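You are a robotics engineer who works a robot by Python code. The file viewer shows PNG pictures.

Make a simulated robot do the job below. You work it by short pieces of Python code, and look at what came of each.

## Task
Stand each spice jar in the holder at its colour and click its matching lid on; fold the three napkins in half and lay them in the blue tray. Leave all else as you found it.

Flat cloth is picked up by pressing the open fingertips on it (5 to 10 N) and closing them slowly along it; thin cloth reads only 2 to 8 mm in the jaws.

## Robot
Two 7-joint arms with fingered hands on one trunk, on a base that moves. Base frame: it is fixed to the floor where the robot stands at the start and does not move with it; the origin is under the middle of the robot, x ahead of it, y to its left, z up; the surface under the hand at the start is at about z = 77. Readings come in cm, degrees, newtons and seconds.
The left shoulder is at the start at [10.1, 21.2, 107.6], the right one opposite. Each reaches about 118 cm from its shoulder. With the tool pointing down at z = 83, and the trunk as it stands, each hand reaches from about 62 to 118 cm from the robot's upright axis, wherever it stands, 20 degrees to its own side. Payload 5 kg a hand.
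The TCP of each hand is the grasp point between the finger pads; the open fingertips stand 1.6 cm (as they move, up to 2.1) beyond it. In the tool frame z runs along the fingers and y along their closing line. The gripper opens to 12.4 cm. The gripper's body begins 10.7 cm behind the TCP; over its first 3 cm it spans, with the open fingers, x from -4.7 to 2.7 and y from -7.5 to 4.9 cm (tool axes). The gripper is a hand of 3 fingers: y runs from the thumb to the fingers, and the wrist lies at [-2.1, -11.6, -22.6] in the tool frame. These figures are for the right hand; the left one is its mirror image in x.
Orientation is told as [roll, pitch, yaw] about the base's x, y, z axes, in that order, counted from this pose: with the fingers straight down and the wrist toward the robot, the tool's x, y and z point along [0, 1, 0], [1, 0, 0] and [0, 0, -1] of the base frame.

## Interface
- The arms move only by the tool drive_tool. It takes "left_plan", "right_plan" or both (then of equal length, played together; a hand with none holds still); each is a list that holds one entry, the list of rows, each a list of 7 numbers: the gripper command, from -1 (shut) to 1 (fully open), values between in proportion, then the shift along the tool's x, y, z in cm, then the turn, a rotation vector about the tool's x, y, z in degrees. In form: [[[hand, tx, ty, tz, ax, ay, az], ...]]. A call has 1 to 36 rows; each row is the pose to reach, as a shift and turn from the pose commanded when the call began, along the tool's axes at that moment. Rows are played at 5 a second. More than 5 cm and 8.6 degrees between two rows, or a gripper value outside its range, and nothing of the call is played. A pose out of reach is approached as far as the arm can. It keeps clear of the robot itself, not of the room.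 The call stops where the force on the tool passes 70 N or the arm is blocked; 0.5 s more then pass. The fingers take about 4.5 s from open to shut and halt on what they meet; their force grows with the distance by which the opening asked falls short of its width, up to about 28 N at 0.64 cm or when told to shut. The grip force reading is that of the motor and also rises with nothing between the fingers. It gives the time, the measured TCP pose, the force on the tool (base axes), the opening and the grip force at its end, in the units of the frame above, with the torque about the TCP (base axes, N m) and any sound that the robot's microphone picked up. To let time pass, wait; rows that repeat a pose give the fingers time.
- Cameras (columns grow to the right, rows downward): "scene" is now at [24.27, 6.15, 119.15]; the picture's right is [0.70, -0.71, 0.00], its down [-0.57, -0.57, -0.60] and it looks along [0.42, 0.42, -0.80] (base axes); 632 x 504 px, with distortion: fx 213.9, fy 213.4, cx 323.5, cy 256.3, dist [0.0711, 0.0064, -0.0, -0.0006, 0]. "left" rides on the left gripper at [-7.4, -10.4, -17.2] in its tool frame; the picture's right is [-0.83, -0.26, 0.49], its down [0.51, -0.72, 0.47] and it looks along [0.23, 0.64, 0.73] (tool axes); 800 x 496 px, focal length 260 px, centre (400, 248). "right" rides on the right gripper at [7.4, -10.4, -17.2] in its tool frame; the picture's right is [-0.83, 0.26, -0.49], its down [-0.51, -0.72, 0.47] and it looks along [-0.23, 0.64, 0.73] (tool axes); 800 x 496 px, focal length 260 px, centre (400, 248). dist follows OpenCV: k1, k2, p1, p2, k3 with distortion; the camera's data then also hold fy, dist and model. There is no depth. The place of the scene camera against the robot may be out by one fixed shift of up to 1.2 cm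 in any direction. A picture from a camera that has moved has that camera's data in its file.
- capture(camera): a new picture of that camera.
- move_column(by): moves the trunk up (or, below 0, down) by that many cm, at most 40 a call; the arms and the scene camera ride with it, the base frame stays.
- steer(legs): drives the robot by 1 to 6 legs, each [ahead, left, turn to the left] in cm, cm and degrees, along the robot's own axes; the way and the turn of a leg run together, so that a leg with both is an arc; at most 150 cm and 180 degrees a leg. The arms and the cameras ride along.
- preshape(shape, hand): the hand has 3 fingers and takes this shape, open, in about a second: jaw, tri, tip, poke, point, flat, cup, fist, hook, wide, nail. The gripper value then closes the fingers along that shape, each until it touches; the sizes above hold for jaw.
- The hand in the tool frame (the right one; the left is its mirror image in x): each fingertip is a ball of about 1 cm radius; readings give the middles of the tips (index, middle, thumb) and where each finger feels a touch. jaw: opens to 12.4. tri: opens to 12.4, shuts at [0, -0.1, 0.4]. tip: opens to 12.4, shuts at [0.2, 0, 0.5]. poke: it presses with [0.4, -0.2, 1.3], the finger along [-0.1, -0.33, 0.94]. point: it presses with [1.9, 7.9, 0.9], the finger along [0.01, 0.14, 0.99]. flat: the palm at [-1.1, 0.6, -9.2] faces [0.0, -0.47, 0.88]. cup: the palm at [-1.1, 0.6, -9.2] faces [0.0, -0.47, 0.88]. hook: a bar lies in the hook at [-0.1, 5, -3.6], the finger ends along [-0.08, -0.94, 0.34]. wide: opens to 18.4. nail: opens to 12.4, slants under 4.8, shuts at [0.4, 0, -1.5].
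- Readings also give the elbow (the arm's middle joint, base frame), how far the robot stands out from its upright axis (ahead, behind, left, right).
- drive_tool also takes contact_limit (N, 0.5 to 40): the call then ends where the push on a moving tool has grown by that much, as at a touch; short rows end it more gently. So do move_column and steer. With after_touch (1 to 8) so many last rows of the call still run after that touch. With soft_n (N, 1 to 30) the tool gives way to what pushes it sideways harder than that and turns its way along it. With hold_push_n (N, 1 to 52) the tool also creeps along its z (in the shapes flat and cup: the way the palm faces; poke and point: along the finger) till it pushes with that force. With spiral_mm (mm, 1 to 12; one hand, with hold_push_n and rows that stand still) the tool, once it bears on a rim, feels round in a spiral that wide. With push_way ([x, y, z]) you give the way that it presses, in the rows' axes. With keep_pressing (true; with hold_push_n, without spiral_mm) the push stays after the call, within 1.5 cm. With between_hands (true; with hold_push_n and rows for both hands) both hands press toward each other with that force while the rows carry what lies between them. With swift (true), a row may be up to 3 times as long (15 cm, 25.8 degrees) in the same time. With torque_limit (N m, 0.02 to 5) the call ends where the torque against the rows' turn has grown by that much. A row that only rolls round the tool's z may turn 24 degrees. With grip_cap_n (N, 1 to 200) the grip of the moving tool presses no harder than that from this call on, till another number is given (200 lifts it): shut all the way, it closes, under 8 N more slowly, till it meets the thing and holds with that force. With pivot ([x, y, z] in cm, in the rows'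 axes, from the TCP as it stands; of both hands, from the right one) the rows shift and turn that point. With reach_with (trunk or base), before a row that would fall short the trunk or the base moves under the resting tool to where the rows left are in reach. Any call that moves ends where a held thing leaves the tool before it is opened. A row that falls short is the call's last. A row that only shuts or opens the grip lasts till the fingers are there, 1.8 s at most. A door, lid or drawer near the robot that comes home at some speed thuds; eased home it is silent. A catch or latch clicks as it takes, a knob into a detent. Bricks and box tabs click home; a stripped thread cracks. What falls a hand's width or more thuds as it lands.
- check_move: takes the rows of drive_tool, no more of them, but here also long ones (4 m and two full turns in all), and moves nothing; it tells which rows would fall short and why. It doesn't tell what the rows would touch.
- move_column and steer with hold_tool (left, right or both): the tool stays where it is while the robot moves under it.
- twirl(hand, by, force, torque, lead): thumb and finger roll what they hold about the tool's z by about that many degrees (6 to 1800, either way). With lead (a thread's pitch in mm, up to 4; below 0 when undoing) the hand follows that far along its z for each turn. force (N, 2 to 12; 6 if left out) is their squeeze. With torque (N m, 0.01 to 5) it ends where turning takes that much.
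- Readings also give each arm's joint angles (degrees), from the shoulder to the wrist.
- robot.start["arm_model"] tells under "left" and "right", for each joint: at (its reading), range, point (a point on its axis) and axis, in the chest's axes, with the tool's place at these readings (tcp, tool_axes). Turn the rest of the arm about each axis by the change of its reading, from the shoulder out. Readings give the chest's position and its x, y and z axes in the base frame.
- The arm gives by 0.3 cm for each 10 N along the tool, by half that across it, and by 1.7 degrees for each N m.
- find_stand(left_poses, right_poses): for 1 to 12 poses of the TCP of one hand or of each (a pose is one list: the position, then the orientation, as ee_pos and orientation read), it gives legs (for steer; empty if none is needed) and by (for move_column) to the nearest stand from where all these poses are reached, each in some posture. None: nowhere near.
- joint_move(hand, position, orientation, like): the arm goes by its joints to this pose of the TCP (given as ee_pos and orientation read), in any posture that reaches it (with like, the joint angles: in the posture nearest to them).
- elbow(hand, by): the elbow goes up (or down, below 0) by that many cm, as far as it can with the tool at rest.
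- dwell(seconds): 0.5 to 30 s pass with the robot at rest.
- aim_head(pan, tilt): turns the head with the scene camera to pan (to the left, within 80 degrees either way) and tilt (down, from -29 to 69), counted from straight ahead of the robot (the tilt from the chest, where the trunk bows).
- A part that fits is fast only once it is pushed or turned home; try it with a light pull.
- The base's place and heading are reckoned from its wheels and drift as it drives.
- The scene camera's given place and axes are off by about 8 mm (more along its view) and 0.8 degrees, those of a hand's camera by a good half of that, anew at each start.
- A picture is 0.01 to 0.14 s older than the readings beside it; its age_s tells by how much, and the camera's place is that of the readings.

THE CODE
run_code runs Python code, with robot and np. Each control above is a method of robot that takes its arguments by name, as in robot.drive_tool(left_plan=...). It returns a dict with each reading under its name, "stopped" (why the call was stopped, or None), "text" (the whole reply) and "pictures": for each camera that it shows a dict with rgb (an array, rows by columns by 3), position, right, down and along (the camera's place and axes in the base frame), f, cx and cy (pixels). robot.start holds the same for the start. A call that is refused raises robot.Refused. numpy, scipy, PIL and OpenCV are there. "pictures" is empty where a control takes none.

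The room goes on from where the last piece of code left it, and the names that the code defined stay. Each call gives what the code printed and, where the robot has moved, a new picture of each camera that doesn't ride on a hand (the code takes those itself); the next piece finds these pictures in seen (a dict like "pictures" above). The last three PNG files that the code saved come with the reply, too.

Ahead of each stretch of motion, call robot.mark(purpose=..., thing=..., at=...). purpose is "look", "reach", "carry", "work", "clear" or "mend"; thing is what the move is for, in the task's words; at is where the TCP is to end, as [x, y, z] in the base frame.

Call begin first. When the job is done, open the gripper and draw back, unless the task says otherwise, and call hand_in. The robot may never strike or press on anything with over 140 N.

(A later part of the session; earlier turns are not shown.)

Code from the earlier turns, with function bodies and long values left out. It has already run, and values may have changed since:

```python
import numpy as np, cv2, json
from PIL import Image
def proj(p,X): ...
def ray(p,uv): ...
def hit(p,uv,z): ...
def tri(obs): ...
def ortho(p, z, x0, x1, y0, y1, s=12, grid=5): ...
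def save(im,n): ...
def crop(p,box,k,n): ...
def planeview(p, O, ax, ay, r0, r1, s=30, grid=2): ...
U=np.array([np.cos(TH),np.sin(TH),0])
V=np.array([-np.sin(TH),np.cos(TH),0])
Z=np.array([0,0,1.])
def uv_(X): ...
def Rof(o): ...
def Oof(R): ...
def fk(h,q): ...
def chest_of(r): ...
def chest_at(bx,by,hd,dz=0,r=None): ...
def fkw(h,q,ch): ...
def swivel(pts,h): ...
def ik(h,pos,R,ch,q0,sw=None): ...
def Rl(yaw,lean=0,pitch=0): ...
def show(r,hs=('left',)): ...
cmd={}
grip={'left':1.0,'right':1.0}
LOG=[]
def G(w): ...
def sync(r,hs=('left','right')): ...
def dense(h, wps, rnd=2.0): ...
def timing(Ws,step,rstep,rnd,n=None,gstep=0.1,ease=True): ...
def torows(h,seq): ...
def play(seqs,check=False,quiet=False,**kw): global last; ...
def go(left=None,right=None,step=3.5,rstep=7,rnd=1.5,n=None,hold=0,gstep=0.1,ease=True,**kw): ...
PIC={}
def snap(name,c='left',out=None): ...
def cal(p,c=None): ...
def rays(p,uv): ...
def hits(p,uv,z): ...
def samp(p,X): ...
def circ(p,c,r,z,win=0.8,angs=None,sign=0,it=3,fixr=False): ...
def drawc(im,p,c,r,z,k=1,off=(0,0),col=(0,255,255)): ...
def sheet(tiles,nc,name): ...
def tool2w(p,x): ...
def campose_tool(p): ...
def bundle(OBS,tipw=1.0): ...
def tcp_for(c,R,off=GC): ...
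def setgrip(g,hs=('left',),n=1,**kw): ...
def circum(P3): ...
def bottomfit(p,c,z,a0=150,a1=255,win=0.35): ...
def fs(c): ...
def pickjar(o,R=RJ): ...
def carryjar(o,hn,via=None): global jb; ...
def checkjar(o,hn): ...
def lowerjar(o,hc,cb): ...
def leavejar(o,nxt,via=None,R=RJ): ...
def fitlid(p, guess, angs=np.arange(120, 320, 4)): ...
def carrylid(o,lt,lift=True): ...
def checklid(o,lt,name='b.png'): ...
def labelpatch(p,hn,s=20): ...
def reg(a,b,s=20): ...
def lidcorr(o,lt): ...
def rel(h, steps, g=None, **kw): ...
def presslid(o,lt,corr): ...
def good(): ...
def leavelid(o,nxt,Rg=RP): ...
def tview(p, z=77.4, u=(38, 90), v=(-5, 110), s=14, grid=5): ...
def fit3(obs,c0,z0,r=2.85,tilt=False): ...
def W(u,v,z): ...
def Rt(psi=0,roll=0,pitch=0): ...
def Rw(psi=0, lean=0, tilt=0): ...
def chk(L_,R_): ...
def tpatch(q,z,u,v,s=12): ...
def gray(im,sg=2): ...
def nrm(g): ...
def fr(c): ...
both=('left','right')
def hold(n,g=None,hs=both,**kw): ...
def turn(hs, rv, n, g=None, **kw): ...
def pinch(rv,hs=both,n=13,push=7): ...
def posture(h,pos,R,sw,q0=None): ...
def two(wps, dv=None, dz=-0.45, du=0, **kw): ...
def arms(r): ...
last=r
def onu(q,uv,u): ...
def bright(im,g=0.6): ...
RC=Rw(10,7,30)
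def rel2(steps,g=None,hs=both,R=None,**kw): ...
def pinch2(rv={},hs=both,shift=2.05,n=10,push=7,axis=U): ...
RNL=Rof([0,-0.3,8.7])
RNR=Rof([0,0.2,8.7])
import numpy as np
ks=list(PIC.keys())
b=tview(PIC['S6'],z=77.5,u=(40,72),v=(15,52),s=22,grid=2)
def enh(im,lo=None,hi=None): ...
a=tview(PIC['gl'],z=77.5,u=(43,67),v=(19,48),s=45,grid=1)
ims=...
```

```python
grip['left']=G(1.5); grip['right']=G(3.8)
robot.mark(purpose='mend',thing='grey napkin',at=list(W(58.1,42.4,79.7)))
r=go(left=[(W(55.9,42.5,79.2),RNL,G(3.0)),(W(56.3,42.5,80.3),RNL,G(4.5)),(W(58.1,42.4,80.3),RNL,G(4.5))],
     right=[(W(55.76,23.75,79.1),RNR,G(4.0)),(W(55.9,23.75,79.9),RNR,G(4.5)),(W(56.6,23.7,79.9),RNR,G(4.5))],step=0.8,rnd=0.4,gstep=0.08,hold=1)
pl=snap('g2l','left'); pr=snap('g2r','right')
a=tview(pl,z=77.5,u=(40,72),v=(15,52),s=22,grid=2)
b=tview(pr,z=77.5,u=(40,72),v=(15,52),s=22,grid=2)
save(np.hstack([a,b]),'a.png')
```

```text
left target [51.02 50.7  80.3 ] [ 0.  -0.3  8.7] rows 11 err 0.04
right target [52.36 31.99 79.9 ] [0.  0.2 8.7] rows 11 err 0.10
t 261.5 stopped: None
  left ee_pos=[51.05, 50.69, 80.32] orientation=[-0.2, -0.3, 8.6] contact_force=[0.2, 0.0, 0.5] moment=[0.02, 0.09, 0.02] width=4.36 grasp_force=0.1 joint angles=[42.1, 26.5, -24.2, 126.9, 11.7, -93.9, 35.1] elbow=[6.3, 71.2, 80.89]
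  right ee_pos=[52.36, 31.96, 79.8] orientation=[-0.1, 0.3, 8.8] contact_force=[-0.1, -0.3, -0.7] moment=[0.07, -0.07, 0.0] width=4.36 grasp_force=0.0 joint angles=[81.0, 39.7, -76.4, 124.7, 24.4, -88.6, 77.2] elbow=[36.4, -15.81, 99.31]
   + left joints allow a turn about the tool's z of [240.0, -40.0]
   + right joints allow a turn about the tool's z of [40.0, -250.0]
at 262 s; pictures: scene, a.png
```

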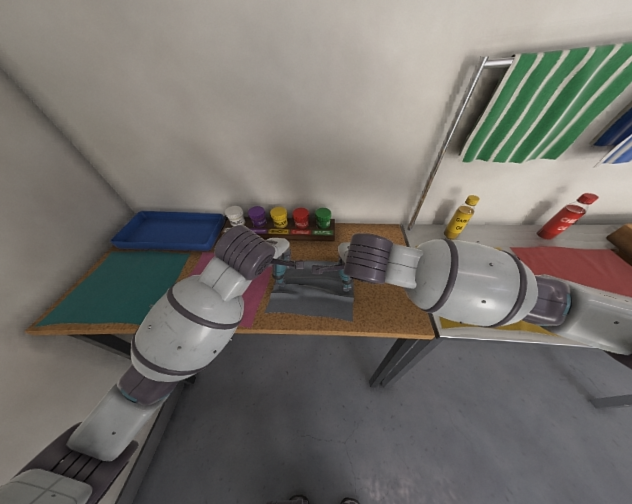

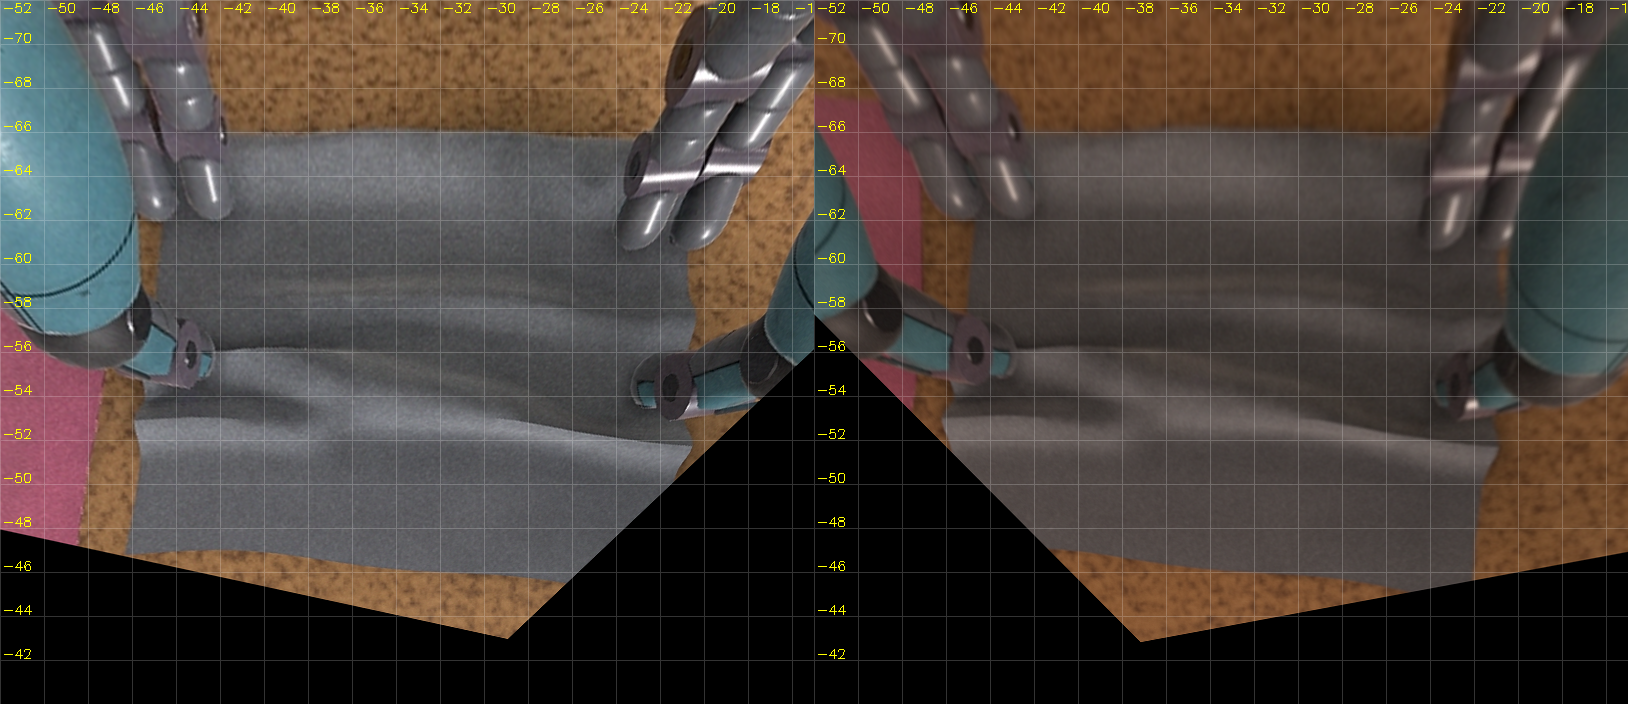

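```python
def brief(r):
    print('t',r['clock'],r['stopped'])
    for h in both: print(' ',h,uv_(r[h+'_ee_pos']),'F',r[h+'_contact_force'],'w',r[h+'_width'],'gf',r[h+'_grasp_force'],'tips',r[h+'_fingertips'],'touch',r.get(h+'_touch'))
def close_slow(push=7,rate=0.35,hs=both):
    w0={h:(grip[h]+1)*6.2 for h in hs}
    for att in range(4):
        n=int(np.ceil(max(w0.values())/rate))+2
        seq={h:[(cmd[h][0],cmd[h][1],G(max(w0[h]-rate*i,0))) for i in range(1 if att else 0,n+1)] for h in hs}
        r=play(seq,hold_push_n=push,quiet=True); brief(r)
        if not r['stopped']: break
        if 'left the tool' not in r['stopped']: break
        for h in hs:
            w0[h]=0. if r[h+'_grasp_force']>8 else r[h+'_width']
    return r
print(uv_(cmd['left'][0]),uv_(cmd['right'][0]),grip,last['clock'])
robot.mark(purpose='reach',thing='grey napkin',at=list(W(58.1,42.4,78.9)))
r=go(left=[(W(58.1,42.4,79.25),RNL,G(4.5))],right=[(W(56.6,23.7,78.9),RNR,G(4.5))],step=0.6,quiet=True)
r=hold(4,hold_push_n=7,quiet=True); brief(r)
robot.mark(purpose='work',thing='grey napkin',at=list(W(58.1,42.4,78.9)))
r=close_slow()
pl=snap('g3l','left'); pr=snap('g3r','right')
a=tview(pl,z=77.5,u=(40,72),v=(15,52),s=22,grid=2)
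b=tview(pr,z=77.5,u=(40,72),v=(15,52),s=22,grid=2)
save(np.hstack([a,b]),'a.png')
```

```text
[58.1 42.4 80.3] [56.6 23.7 79.9] {'left': -0.27419354838709675, 'right': -0.27419354838709675} 261.5
t 263.9 None
  left [58.11 42.41 78.99] F [0.9, 0.6, 7.3] w 4.46 gf 0.1 tips [[-0.73, 3.16, 0.5], [1.54, 3.23, 0.52], [0.01, -3.3, 0.46]] touch [None, None, [-0.51, -3.74, 1.55]]
  right [56.58 23.72 78.62] F [0.4, -0.7, 7.3] w 4.5 gf 0.0 tips [[0.79, 3.21, 0.49], [-1.48, 3.23, 0.5], [0.02, -3.32, 0.29]] touch [[1.31, 3.28, 1.59], None, [0.54, -3.84, 1.53]]
t 270.0 None
  left [58.15 42.23 78.88] F [0.7, -3.0, 7.0] w 0.22 gf 28.1 tips [[-0.69, 0.92, 0.46], [1.64, 0.58, 0.23], [0.11, -0.66, 0.23]] touch [[-1.16, 1.02, 1.54], None, None]
  right [56.62 23.55 78.5 ] F [2.0, -2.1, 7.3] w 0.61 gf 28.6 tips [[1.04, 0.95, 0.34], [-1.47, 0.85, 0.22], [0.06, -0.06, -0.1]] touch None
at 270 s; pictures: scene, a.png
```

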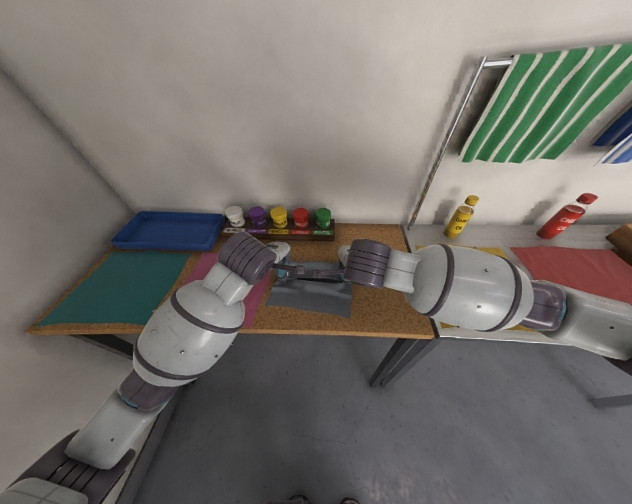

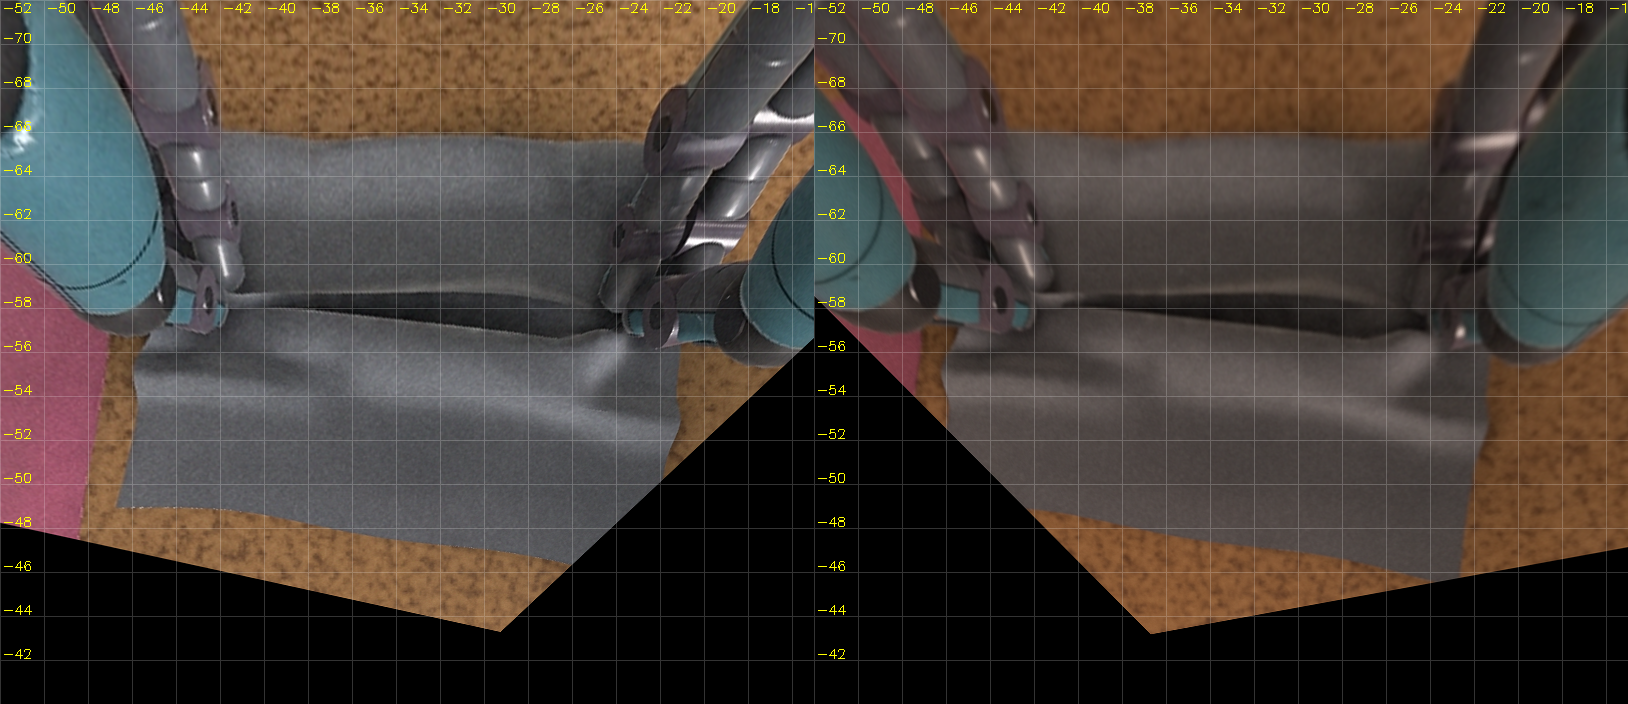

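```python
robot.mark(purpose='work',thing='grey napkin',at=list(W(58,42.3,95)))
r=go(left=[(W(58.1,42.25,82),RNL),(W(58,42.3,95),RNL)],right=[(W(56.8,23.55,81.6),RNR),(W(58,23.55,94.55),RNR)],step=1.3,rnd=0.8,quiet=True); brief(r); arms(r)
pl=snap('g4l','left'); pr=snap('g4r','right'); ps=snap('g4s','scene')
def fview(p,u,v=(15,52),z=(76,100),s=24,grid=2):
    return planeview(cal(p),U*u,-V,-Z,(-v[1],-v[0]),(-z[1],-z[0]),s=s,grid=grid)
save(np.hstack([fview(pl,58),fview(pr,58)]),'a.png')
save(np.vstack([pl['rgb'],pr['rgb']]),'b.png')
```

```text
t 273.2 None
  left [58.03 42.33 94.62] F [-0.1, -0.2, 0.1] w 0.22 gf 28.0 tips [[-0.69, 0.92, 0.46], [1.64, 0.58, 0.23], [0.11, -0.66, 0.23]] touch None
  right [58.02 23.69 94.12] F [-0.1, 0.2, -0.8] w 0.4 gf 28.7 tips [[1.04, 1.01, 0.4], [-1.51, 0.78, 0.33], [0.06, -0.06, -0.1]] touch None
left tcp [58.03 42.33 94.62] swivel 30 elbow [27. 67. 84.] bulge [ 40.  53. 104.] wrist [ 46.  44. 117.]
right tcp [58.02 23.69 94.12] swivel 69 elbow [ 38. -20. 105.] bulge [ 45.   6. 112.] wrist [ 47.  22. 117.]
at 274 s; pictures: scene, a.png, b.png
```

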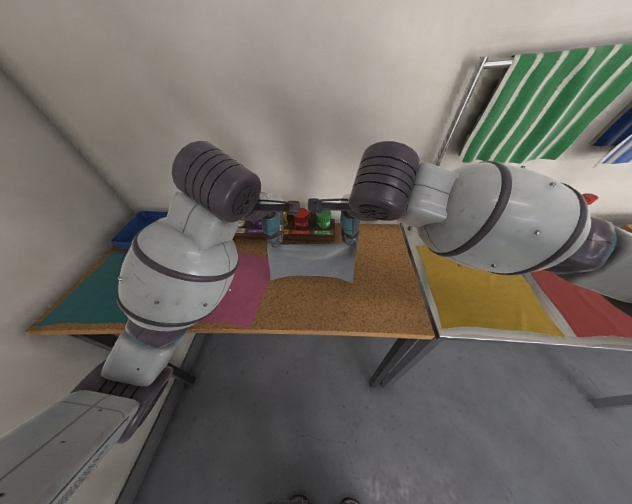

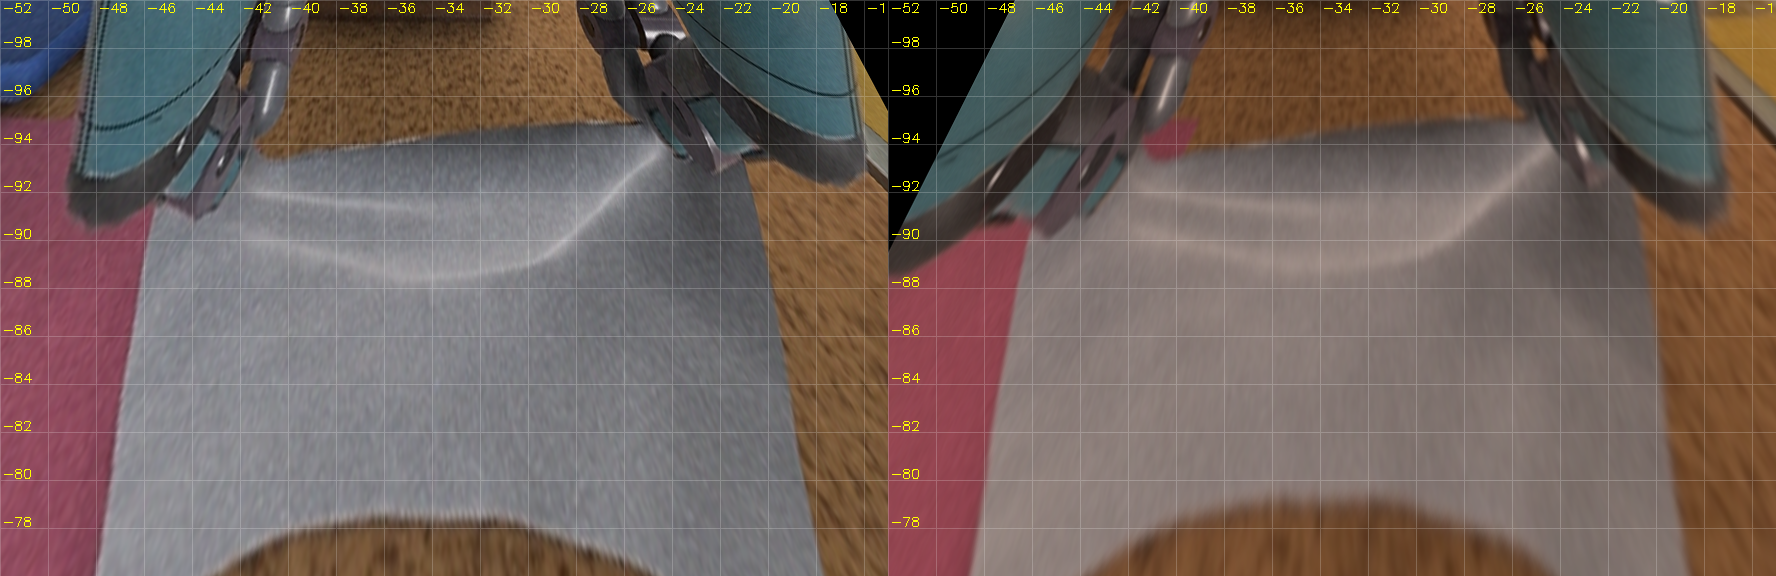

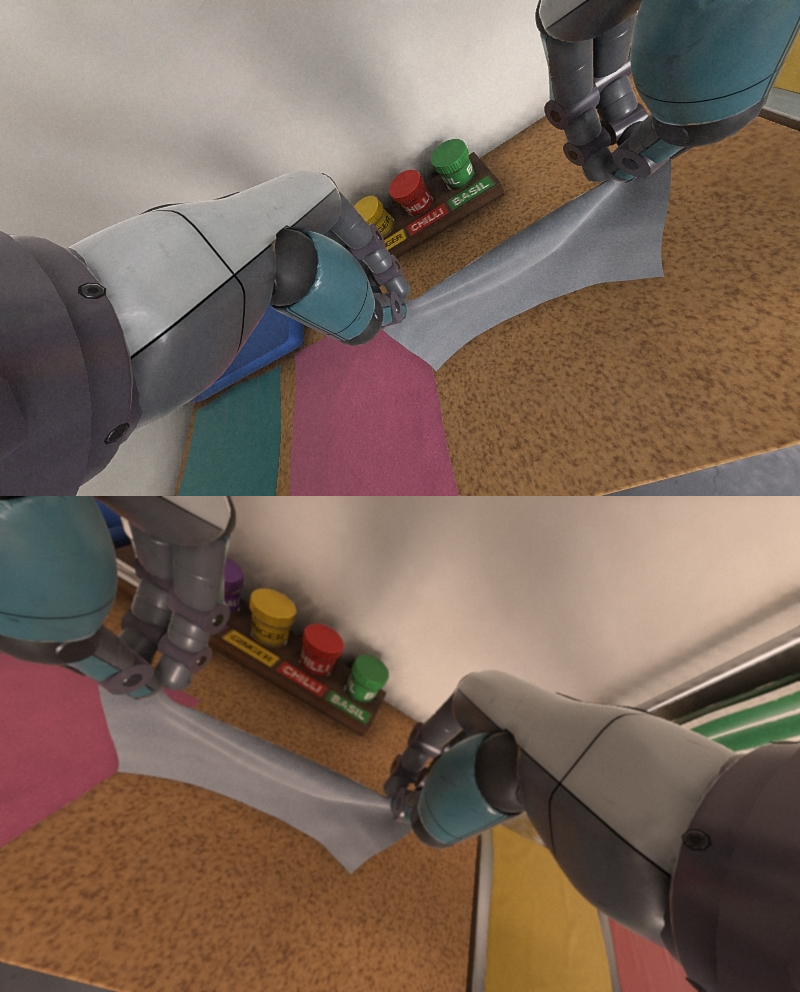

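```python
for a_,b_,c_ in [((435,373),(118,275),(270,281)),((664,277),(353,377),(353,283))]:
    try:
        X=tri([(cal(pl),a_),(cal(pr),b_),(cal(ps),c_)]); print(X if isinstance(X,tuple) else uv_(X))
    except Exception as e: print('err',e)
save(bright(crop(ps,(240,225,380,300),9,None),0.7),'a.png')
```

```text
(array([48.17, 54.01, 79.6 ]), [0.25, 0.23, 0.06])
(array([51.28, 29.13, 80.26]), [0.41, 0.4, 0.03])
at 274 s; pictures: a.png
```

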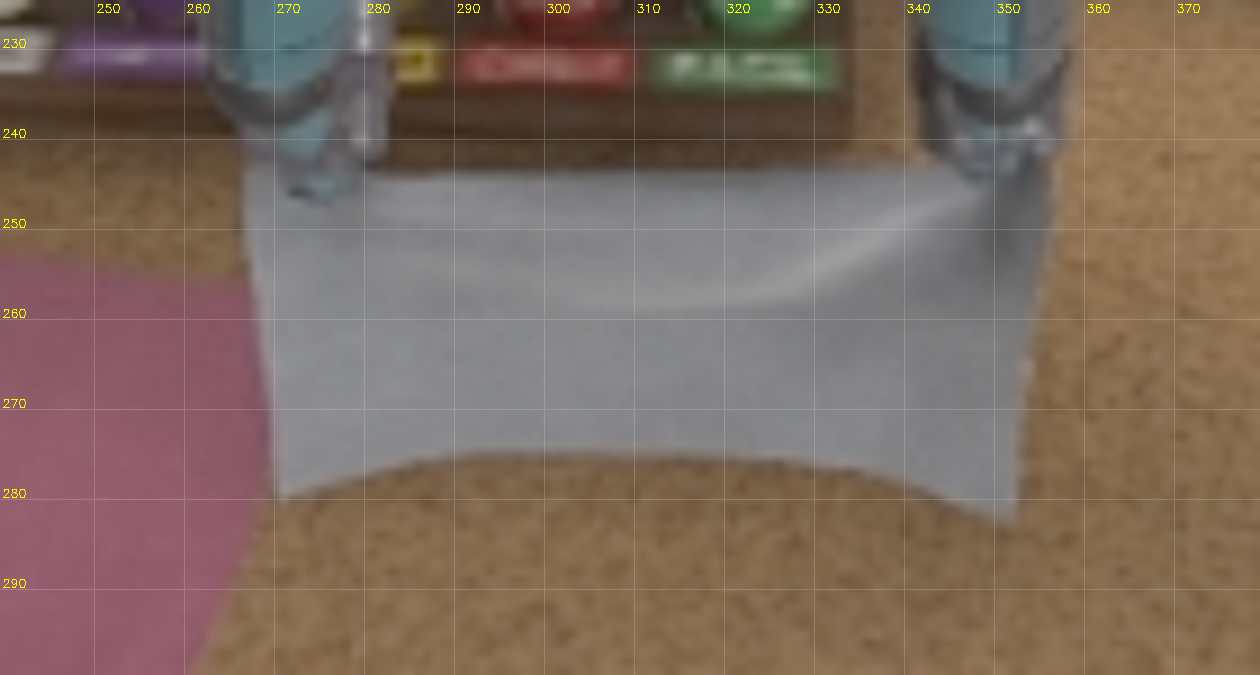

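```python
for k in ['n3L','n3R','S5','m1L','m1R']: print(k,uv_(PIC[k]['position']),PIC[k].get('tcp') is not None and uv_(PIC[k]['tcp']))
o=np.vstack([np.hstack([crop(PIC['n3L'],(380,150,720,420),3,None)[:, :1020],]),])
save(np.hstack([crop(PIC['n3L'],(380,150,720,420),2,None),crop(pl,(380,150,720,420),2,None)]),'a.png')
save(np.hstack([crop(PIC['n3R'],(80,150,420,420),2,None),crop(pr,(80,150,420,420),2,None)]),'b.png')
save(bright(crop(PIC['S5'],(240,215,380,300),9,None),0.7),'c.png')
```

```text
n3L [ 46.11  34.64 113.08] [56.3  42.03 95.96]
n3R [ 45.92  30.48 112.61] [56.2  23.15 95.49]
S5 [ 18.57  28.5  135.52] False
m1L [ 43.7   34.83 109.51] [54.99 41.96 93.03]
m1R [ 43.72  30.22 109.12] [54.97 22.93 92.58]
at 274 s; pictures: a.png, b.png, c.png
```

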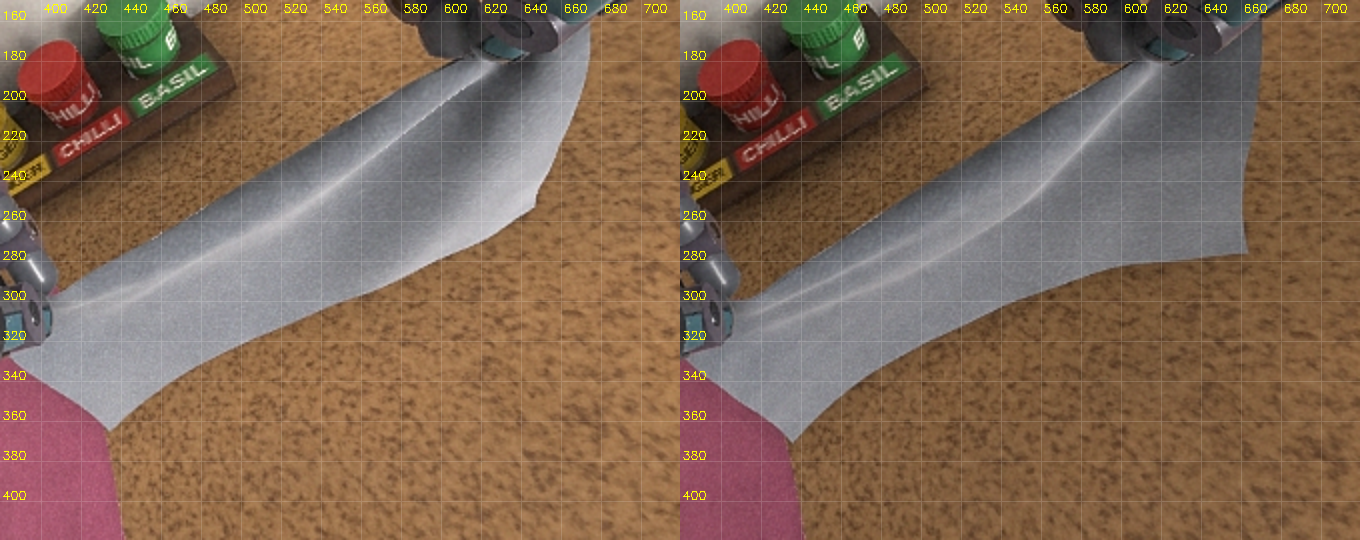

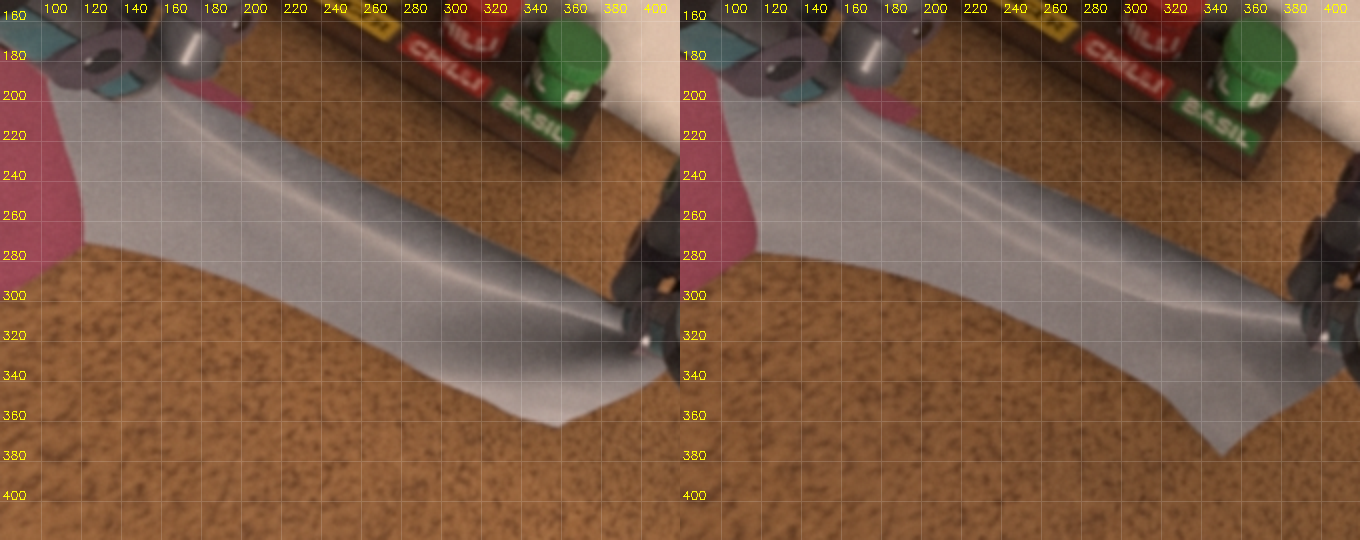

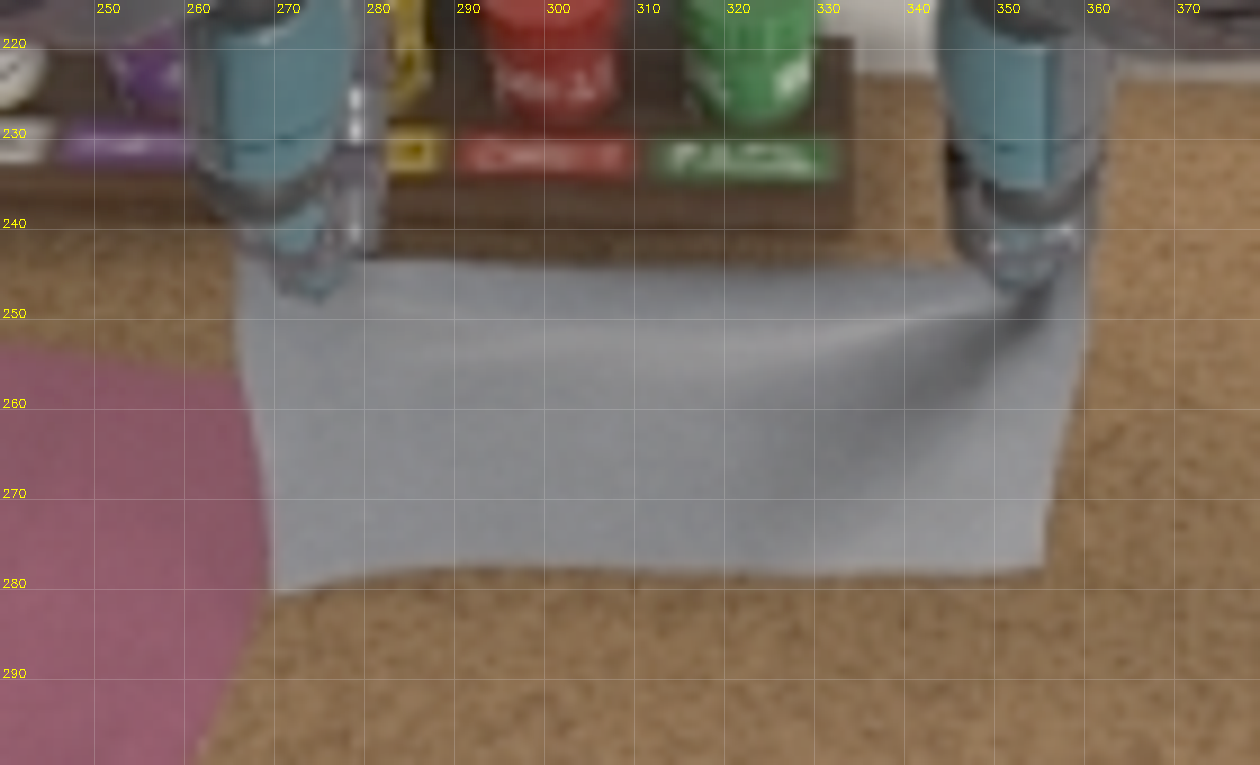

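```python
def t3(ps_,pts):
    X,e=tri([(cal(p),q) for p,q in zip(ps_,pts)]); return uv_(X),e
A=[PIC['n3L'],PIC['n3R'],PIC['S5']]; B=[pl,pr,ps]
for P,pts,tc in [(A,[(434.5,365),(120.5,270.5),(269.8,280.7)],(56.3,42.03,95.96)),(A,[(647,252.5),(357,363),(355.5,278)],(56.2,23.15,95.49)),
              (B,[(436,370.5),(117.5,275),(270.3,280.3)],(58.03,42.33,94.62)),(B,[(663,275.5),(350.5,377),(352.3,282.7)],(58.02,23.69,94.12))]:
    X,e=t3(P,pts); X2,e2=t3(P[:2],pts[:2]); print(X,e,'rel',X-np.array(tc),'hand cams only',X2-np.array(tc))
```

```text
[54.5  45.42 81.64] [0.08, 0.18, 0.19] rel [ -1.8    3.39 -14.32] hand cams only [ -1.31   4.13 -16.4 ]
[55.15 20.7  82.78] [0.03, 0.13, 0.12] rel [ -1.05  -2.45 -12.71] hand cams only [ -1.39  -1.96 -11.62]
[55.79 45.87 79.99] [0.11, 0.1, 0.1] rel [ -2.24   3.54 -14.63] hand cams only [ -1.94   4.03 -15.97]
[55.05 21.27 80.55] [0.27, 0.28, 0.03] rel [ -2.97  -2.42 -13.57] hand cams only [ -2.87  -2.6  -14.  ]
at 274 s; pictures: none, as the robot has not moved
```

```python
def avg(c,n=8):
    ims=[robot.capture(camera=c)['pictures'][c] for _ in range(n)]
    p=dict(ims[0]); p['rgb']=np.mean([i['rgb'].astype(float) for i in ims],0).round().astype(np.uint8); p['cam']=c
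    if c!='scene':
        p['tcp']=np.array(last[c+'_ee_pos']); p['R']=Rof(last[c+'_orientation']); p['tips']=np.array(last[c+'_fingertips'])
    return p
qa=avg('left'); 
im=np.array(Image.fromarray(qa['rgb']).crop((360,140,700,400)).resize((1360,1040),Image.BICUBIC)).astype(float)
g=im[...,2]
save(np.clip((g-80)/(190-80)*255,0,255).astype(np.uint8),'a.png')
qs=avg('scene')
im=np.array(Image.fromarray(qs['rgb']).crop((250,230,370,295)).resize((1200,650),Image.BICUBIC)).astype(float)
g=im[...,2]
save(np.clip((g-90)/(160-90)*255,0,255).astype(np.uint8),'b.png')
print(robot.capture(camera='left')['text'])
```

```text
taken
at 274 s; pictures: a.png, b.png
```

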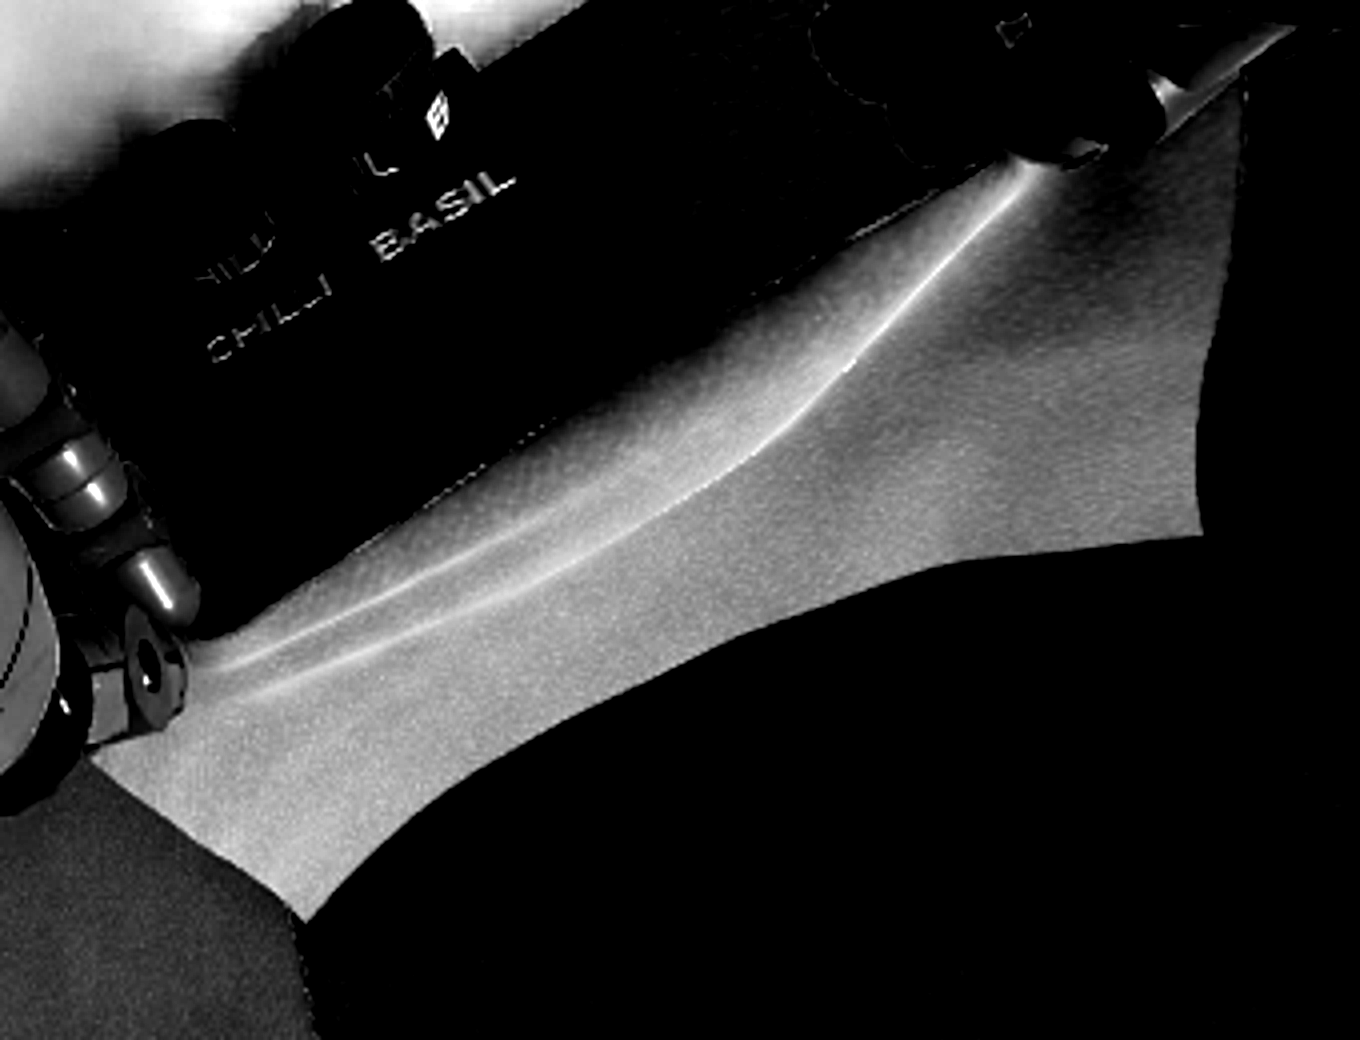

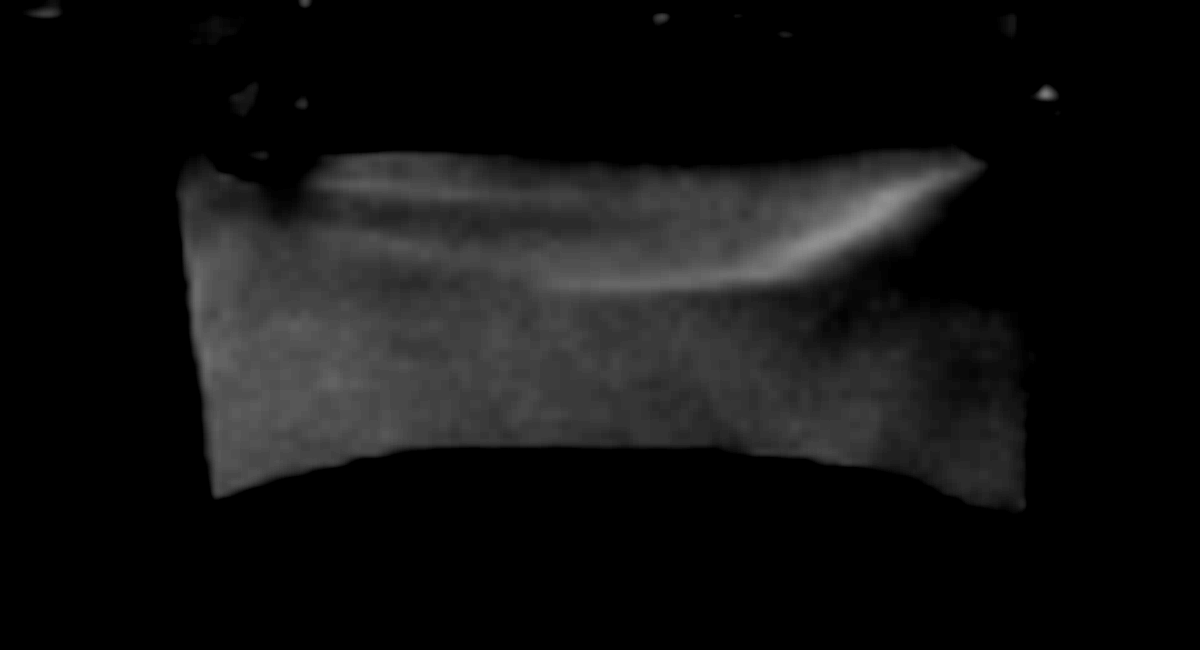

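```python
DV=18.75
robot.mark(purpose='carry',thing='grey napkin',at=list(W(63,82,95.5)))
r=two([(63,82,95.5,Rw(8,6,25))],dv=DV,dz=-0.5,step=3,quiet=True); brief(r)
ps=snap('g5s','scene'); pl=snap('g5l','left'); pr=snap('g5r','right')
save(np.vstack([pl['rgb'],pr['rgb']]),'b.png')
save(bright(crop(ps,(110,190,270,310),8,None),0.7),'a.png')
```

```text
left tcp [62.97 82.16 95.34] swivel 40 elbow [ 5. 82. 87.] bulge [ 29.  82. 101.] wrist [ 43.  80. 111.]
right tcp [63.   63.43 94.46] swivel 73 elbow [ 47.  13. 106.] bulge [ 46.  41. 108.] wrist [ 44.  57. 110.]
t 277.4 None
  left [62.97 82.16 95.34] F [0.4, -0.7, 0.2] w 0.22 gf 27.8 tips [[-0.69, 0.92, 0.46], [1.59, 0.69, 0.19], [0.11, -0.66, 0.09]] touch None
  right [63.   63.43 94.46] F [0.1, 0.9, -0.6] w 0.4 gf 28.1 tips [[1.04, 1.01, 0.4], [-1.55, 0.64, 0.23], [0.06, 0.05, -0.02]] touch None
at 278 s; pictures: scene, b.png, a.png
```

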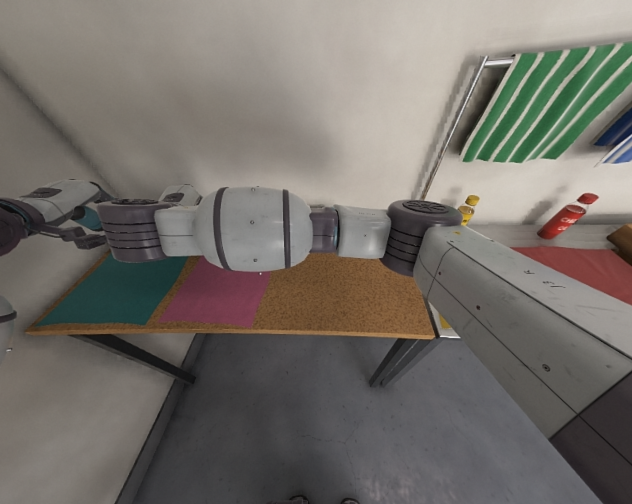

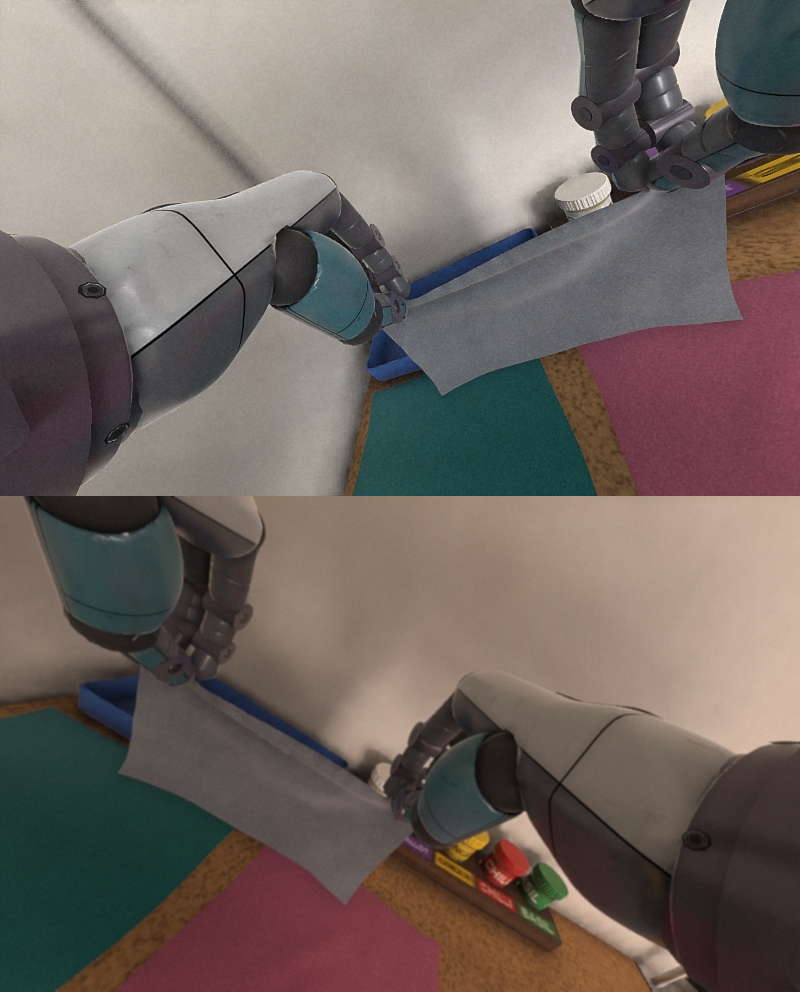

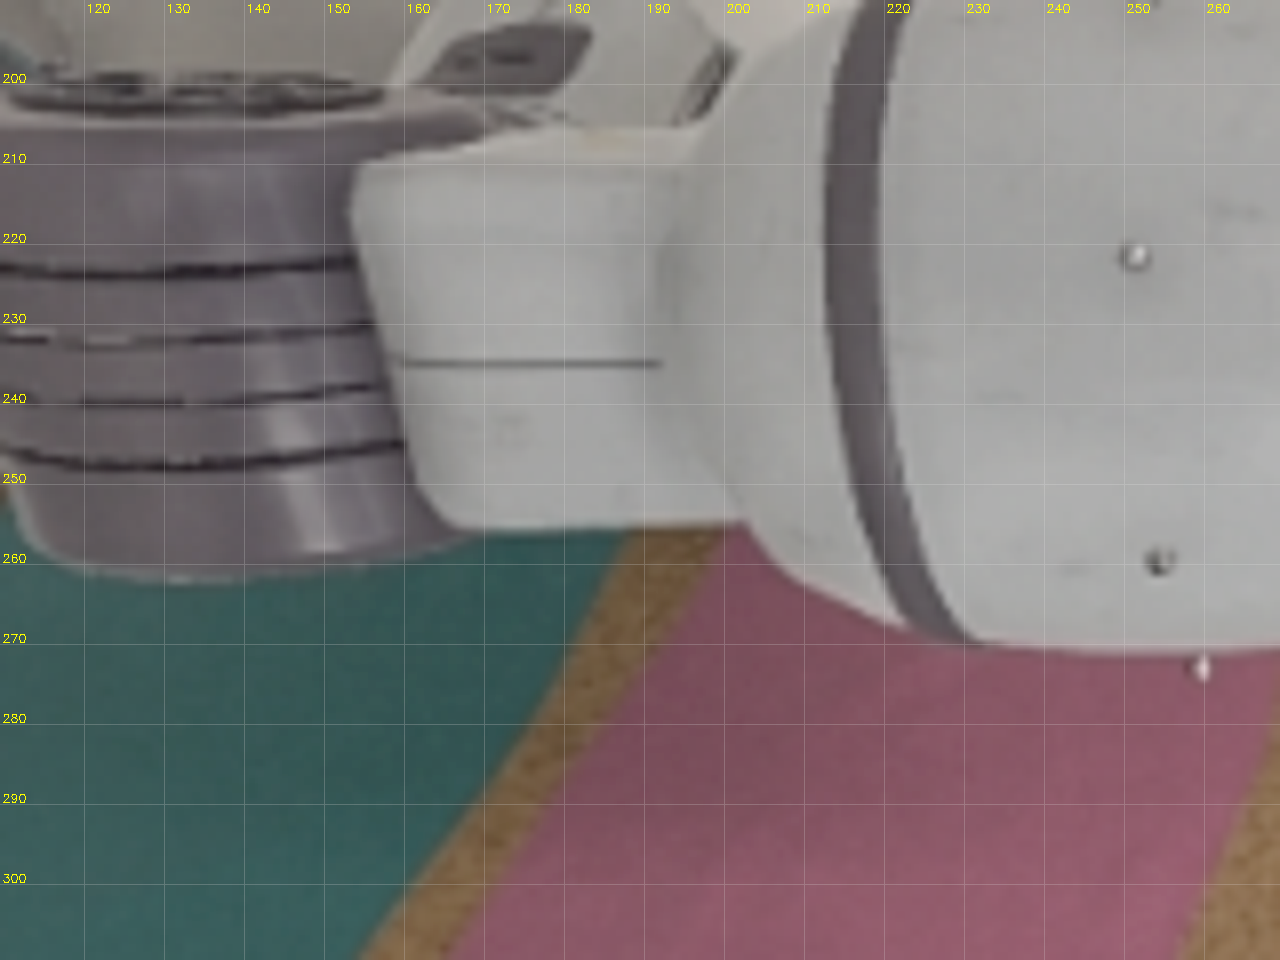

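```python
robot.mark(purpose='carry',thing='grey napkin',at=list(W(81.3,93.7,82.6)))
r=two([(63.5,93.7,93.6,RC)],dv=DV,dz=-0.5,step=2.5,quiet=True)
ch=chest_of(r); pts=fkw('left',np.array(r['left_joint angles']),ch)[2]
if uv_(pts[3])[1]<91.5 and not r['stopped']:
    r=two([(66.5,93.7,91,RC),(71,93.7,88.9,RC),(77,93.7,85.8,RC),(81.3,93.7,82.6,RC)],dv=DV,dz=-0.6,du=0.2,step=1.3,rnd=0.8,quiet=True)
brief(r)
pl=snap('g6l','left'); pr=snap('g6r','right')
a=tview(pl,z=78,u=(66,90),v=(66,102),s=24,grid=2)
b=tview(pr,z=78,u=(66,90),v=(66,102),s=24,grid=2)
save(np.hstack([a,b]),'a.png')
save(np.vstack([pl['rgb'],pr['rgb']]),'b.png')
```

```text
left tcp [63.46 93.74 93.6 ] swivel 41 elbow [ 3. 83. 88.] bulge [27. 89. 99.] wrist [ 42.  91. 107.]
right tcp [63.42 75.09 92.61] swivel 74 elbow [ 45.  24. 107.] bulge [ 45.  51. 106.] wrist [ 43.  68. 106.]
left tcp [80.91 93.9  82.81] swivel 34 elbow [18. 79. 88.] bulge [44. 87. 92.] wrist [60. 91. 96.]
right tcp [80.4  75.06 82.14] swivel 72 elbow [ 41.  29. 104.] bulge [54. 53. 99.] wrist [60. 68. 96.]
t 283.6 None
  left [80.91 93.9  82.81] F [0.4, -1.1, 0.3] w 0.22 gf 27.8 tips [[-0.8, 0.85, 0.38], [1.59, 0.69, 0.19], [0.11, -0.66, 0.09]] touch None
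  right [80.4  75.06 82.14] F [0.8, 1.1, -0.6] w 0.4 gf 27.9 tips [[1.04, 1.01, 0.4], [-1.55, 0.64, 0.23], [0.06, 0.05, -0.02]] touch None
at 284 s; pictures: scene, a.png, b.png
```

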